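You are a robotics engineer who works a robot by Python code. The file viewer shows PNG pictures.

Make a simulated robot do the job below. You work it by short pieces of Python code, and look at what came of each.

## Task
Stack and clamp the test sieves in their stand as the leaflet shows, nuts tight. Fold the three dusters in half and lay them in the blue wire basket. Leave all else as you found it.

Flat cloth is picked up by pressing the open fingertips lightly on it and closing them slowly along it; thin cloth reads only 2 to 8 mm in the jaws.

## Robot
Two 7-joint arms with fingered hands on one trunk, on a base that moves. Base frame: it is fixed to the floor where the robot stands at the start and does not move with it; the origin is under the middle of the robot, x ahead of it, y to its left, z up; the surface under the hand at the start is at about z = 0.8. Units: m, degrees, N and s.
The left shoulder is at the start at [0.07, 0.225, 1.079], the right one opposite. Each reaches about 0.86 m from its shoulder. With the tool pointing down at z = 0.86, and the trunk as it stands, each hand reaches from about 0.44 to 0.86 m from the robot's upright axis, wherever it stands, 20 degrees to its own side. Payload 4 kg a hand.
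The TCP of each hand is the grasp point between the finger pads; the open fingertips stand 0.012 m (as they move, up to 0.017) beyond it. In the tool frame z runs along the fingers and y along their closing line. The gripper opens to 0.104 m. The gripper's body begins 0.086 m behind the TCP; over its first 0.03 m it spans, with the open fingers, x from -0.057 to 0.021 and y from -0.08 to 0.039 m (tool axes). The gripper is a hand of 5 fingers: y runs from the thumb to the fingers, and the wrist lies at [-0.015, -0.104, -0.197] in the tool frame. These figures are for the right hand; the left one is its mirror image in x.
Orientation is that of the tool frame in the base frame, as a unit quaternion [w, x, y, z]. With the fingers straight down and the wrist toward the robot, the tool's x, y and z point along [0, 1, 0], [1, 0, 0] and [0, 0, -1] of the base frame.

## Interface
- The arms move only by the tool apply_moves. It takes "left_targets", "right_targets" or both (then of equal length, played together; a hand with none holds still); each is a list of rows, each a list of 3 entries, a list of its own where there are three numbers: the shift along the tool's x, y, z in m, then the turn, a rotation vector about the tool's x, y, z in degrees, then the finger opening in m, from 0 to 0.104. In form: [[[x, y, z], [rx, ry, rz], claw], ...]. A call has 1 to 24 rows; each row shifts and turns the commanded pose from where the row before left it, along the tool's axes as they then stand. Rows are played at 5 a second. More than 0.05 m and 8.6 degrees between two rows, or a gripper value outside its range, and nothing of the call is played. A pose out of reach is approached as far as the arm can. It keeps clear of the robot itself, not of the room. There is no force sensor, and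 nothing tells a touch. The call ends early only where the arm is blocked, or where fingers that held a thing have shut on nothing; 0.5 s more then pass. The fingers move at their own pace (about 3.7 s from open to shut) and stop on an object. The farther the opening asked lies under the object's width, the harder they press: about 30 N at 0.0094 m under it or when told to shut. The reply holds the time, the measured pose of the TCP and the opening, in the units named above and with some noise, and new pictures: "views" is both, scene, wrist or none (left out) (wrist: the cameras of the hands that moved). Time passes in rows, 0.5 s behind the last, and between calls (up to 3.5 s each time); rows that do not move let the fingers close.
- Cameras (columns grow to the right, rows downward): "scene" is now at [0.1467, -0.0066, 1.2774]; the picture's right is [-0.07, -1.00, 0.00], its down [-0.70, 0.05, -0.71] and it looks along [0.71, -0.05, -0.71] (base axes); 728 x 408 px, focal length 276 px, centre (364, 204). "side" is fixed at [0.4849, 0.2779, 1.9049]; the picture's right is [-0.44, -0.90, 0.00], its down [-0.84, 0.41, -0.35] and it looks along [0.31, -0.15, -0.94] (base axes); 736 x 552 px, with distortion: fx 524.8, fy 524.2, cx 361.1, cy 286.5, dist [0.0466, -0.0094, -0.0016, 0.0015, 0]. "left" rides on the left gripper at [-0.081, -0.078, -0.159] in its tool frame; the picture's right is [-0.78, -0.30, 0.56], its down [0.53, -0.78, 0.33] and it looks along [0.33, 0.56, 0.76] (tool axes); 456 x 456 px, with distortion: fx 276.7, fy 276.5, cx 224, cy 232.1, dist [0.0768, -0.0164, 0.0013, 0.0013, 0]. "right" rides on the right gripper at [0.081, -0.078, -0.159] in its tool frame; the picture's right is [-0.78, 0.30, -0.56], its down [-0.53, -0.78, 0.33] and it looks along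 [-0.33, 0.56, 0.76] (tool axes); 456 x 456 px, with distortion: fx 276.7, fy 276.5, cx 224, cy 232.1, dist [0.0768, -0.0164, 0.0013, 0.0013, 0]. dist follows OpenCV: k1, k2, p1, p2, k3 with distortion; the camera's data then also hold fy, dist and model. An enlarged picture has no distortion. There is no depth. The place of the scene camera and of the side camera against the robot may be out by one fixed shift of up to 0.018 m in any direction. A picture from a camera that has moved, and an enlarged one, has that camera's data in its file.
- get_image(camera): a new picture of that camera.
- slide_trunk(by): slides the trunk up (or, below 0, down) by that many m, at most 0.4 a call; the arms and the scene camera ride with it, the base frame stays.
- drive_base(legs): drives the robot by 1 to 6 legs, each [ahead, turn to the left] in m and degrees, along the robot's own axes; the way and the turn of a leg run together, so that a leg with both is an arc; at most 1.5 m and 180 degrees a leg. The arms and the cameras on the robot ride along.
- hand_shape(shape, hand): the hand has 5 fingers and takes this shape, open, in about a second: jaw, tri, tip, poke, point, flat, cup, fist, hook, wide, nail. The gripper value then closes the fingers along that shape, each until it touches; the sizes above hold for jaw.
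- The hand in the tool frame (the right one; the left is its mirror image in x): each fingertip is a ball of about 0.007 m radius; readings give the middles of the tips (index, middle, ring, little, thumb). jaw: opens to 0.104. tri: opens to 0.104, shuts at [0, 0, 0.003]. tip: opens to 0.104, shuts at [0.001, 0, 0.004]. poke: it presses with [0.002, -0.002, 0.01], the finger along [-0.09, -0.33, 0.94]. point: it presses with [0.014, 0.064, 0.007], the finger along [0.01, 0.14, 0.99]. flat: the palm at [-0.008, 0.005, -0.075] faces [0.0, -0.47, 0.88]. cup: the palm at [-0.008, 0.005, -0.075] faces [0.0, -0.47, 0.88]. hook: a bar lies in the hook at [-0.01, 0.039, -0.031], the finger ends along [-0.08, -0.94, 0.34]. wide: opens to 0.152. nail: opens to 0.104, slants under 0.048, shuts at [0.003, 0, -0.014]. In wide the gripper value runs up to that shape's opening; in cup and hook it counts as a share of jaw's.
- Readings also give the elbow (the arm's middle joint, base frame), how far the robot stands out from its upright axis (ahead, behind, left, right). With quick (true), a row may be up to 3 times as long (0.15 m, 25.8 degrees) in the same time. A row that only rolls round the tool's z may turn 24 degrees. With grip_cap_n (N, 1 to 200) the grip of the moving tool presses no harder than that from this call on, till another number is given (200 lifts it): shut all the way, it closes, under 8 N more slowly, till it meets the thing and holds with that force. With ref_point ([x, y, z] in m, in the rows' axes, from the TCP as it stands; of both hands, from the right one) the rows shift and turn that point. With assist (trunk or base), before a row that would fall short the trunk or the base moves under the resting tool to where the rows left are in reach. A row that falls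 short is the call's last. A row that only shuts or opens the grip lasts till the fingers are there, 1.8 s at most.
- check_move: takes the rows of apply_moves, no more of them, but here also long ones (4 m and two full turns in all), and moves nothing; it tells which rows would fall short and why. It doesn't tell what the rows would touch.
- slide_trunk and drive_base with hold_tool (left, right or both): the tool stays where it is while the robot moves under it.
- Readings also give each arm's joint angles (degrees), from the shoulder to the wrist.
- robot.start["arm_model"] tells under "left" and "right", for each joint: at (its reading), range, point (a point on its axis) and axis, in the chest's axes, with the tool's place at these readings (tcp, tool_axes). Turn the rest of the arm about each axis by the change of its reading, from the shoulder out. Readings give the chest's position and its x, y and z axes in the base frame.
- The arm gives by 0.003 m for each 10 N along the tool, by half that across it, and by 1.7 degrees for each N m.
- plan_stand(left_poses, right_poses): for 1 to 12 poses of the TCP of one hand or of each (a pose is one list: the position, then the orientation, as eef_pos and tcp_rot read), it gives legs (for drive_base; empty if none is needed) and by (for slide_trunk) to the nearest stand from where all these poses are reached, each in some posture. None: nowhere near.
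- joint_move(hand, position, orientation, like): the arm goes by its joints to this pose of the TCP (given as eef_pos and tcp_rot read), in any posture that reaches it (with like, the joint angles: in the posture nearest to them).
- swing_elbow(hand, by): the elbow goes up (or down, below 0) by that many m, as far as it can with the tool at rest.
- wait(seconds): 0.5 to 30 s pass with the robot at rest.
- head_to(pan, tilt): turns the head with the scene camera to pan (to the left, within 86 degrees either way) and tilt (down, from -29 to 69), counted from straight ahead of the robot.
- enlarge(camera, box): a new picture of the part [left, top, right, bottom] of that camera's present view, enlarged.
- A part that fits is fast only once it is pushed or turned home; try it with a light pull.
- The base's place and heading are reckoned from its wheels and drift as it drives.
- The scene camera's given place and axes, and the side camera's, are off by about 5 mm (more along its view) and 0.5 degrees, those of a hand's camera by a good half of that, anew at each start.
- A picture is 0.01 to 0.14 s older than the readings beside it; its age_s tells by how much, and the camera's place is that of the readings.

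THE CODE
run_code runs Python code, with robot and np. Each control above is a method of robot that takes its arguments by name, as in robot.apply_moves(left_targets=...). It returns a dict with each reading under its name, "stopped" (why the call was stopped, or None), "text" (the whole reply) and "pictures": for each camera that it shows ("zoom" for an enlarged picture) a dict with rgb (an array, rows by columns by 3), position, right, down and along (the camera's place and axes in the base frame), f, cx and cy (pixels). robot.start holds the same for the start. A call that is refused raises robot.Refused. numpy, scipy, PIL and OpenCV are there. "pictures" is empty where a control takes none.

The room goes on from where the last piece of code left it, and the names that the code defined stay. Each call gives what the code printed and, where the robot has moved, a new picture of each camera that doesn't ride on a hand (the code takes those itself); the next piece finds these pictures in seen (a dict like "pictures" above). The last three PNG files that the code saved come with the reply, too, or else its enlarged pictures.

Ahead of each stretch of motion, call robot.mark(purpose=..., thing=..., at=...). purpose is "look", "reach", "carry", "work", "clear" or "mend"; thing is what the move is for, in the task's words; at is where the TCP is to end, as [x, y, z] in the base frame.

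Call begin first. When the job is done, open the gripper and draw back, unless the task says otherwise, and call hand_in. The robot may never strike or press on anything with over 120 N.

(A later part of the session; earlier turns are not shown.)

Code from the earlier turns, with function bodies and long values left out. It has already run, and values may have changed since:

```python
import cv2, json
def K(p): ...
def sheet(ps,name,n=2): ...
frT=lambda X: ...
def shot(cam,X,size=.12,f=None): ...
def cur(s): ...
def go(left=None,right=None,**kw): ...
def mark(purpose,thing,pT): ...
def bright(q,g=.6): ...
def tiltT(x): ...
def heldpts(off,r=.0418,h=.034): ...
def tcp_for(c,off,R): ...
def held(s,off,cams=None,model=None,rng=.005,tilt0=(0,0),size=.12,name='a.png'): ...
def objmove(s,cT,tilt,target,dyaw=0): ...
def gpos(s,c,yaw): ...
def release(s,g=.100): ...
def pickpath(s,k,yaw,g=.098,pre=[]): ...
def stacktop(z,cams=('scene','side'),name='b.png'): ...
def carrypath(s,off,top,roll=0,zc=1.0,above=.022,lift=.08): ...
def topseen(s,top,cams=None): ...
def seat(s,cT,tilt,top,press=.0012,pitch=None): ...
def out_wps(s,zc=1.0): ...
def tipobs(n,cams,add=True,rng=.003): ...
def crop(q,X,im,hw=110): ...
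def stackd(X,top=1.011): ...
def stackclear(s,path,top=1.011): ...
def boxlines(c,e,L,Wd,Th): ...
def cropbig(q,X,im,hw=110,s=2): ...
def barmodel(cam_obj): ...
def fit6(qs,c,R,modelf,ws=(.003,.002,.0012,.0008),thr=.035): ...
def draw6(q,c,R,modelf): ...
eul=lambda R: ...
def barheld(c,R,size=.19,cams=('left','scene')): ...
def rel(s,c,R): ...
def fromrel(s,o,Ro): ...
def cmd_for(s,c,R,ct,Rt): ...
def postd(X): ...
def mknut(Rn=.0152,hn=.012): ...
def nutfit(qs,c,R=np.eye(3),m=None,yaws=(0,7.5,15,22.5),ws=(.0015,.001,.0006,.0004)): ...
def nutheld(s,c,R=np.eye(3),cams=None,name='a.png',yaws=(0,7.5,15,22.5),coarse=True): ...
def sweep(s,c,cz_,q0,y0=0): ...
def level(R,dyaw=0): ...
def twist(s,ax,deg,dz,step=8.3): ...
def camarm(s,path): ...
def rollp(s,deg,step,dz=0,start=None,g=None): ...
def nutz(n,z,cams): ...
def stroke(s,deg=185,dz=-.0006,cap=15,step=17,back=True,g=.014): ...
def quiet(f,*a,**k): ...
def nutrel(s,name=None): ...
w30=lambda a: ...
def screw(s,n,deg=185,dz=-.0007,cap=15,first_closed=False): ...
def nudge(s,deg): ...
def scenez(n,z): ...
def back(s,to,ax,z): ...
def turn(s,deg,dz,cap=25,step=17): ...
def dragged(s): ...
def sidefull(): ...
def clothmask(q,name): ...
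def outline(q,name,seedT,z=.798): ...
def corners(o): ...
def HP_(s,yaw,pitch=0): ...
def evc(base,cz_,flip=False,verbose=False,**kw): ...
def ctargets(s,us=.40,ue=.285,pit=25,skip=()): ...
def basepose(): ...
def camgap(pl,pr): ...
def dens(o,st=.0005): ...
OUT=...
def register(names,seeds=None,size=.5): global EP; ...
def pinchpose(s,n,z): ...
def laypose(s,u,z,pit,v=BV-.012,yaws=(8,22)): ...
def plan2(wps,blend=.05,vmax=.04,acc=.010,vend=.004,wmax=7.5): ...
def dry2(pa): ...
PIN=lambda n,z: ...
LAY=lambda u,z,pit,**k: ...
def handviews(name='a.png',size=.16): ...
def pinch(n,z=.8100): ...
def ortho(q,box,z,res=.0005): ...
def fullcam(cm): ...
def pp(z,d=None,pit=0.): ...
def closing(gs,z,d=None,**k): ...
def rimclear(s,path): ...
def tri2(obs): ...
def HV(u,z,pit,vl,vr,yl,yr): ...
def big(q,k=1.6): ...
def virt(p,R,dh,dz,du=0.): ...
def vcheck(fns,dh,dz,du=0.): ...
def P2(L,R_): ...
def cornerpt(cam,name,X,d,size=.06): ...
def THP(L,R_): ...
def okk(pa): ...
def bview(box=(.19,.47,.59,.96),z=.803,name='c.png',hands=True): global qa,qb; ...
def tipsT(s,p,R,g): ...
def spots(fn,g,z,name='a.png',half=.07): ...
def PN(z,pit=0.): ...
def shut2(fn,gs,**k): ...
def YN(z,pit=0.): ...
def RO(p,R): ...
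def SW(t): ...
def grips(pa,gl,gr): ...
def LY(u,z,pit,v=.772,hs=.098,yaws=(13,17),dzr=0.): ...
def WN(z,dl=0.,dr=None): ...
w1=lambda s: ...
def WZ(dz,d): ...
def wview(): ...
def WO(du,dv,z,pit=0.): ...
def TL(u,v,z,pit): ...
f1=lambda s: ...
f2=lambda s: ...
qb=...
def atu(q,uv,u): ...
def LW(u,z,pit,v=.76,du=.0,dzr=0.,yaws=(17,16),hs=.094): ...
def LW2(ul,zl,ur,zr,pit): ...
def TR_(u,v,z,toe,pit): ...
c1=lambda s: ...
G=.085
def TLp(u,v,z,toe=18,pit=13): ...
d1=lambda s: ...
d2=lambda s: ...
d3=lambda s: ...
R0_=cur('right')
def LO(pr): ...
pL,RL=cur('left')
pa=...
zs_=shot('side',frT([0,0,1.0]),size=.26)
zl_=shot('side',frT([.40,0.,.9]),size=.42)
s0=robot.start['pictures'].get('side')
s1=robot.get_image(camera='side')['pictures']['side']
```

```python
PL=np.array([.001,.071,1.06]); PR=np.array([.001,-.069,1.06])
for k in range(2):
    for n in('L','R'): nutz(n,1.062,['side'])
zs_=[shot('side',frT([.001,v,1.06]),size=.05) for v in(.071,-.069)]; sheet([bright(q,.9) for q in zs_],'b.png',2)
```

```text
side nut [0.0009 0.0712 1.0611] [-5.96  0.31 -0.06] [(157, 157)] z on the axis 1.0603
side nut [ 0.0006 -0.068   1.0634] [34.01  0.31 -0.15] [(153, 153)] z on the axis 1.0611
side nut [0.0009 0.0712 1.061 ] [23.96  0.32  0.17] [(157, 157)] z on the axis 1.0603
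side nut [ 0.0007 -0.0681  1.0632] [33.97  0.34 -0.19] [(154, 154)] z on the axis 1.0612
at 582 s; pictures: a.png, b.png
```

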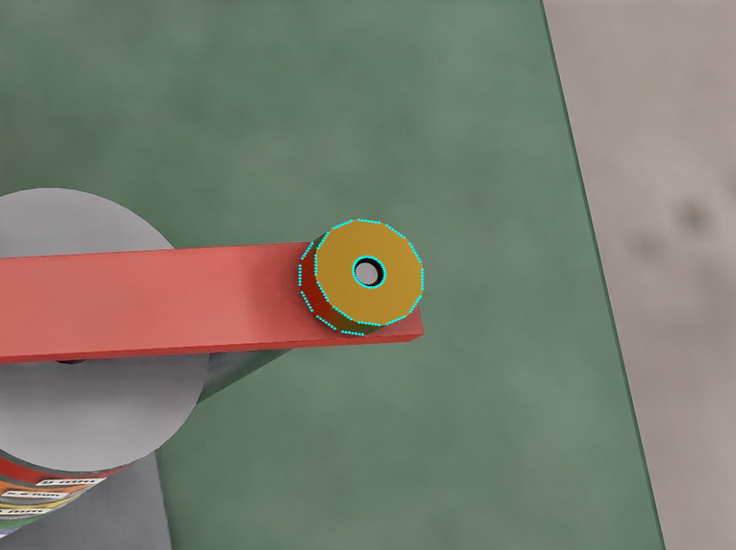

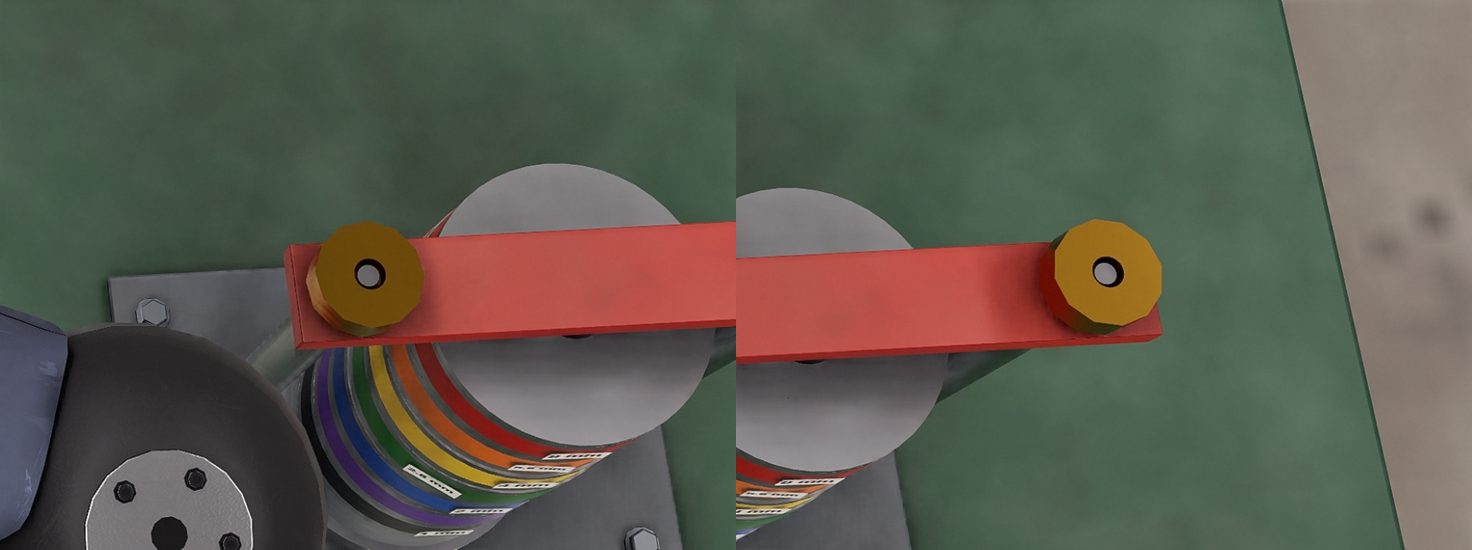

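Request:
hand_in()

```text
Handed in.
```

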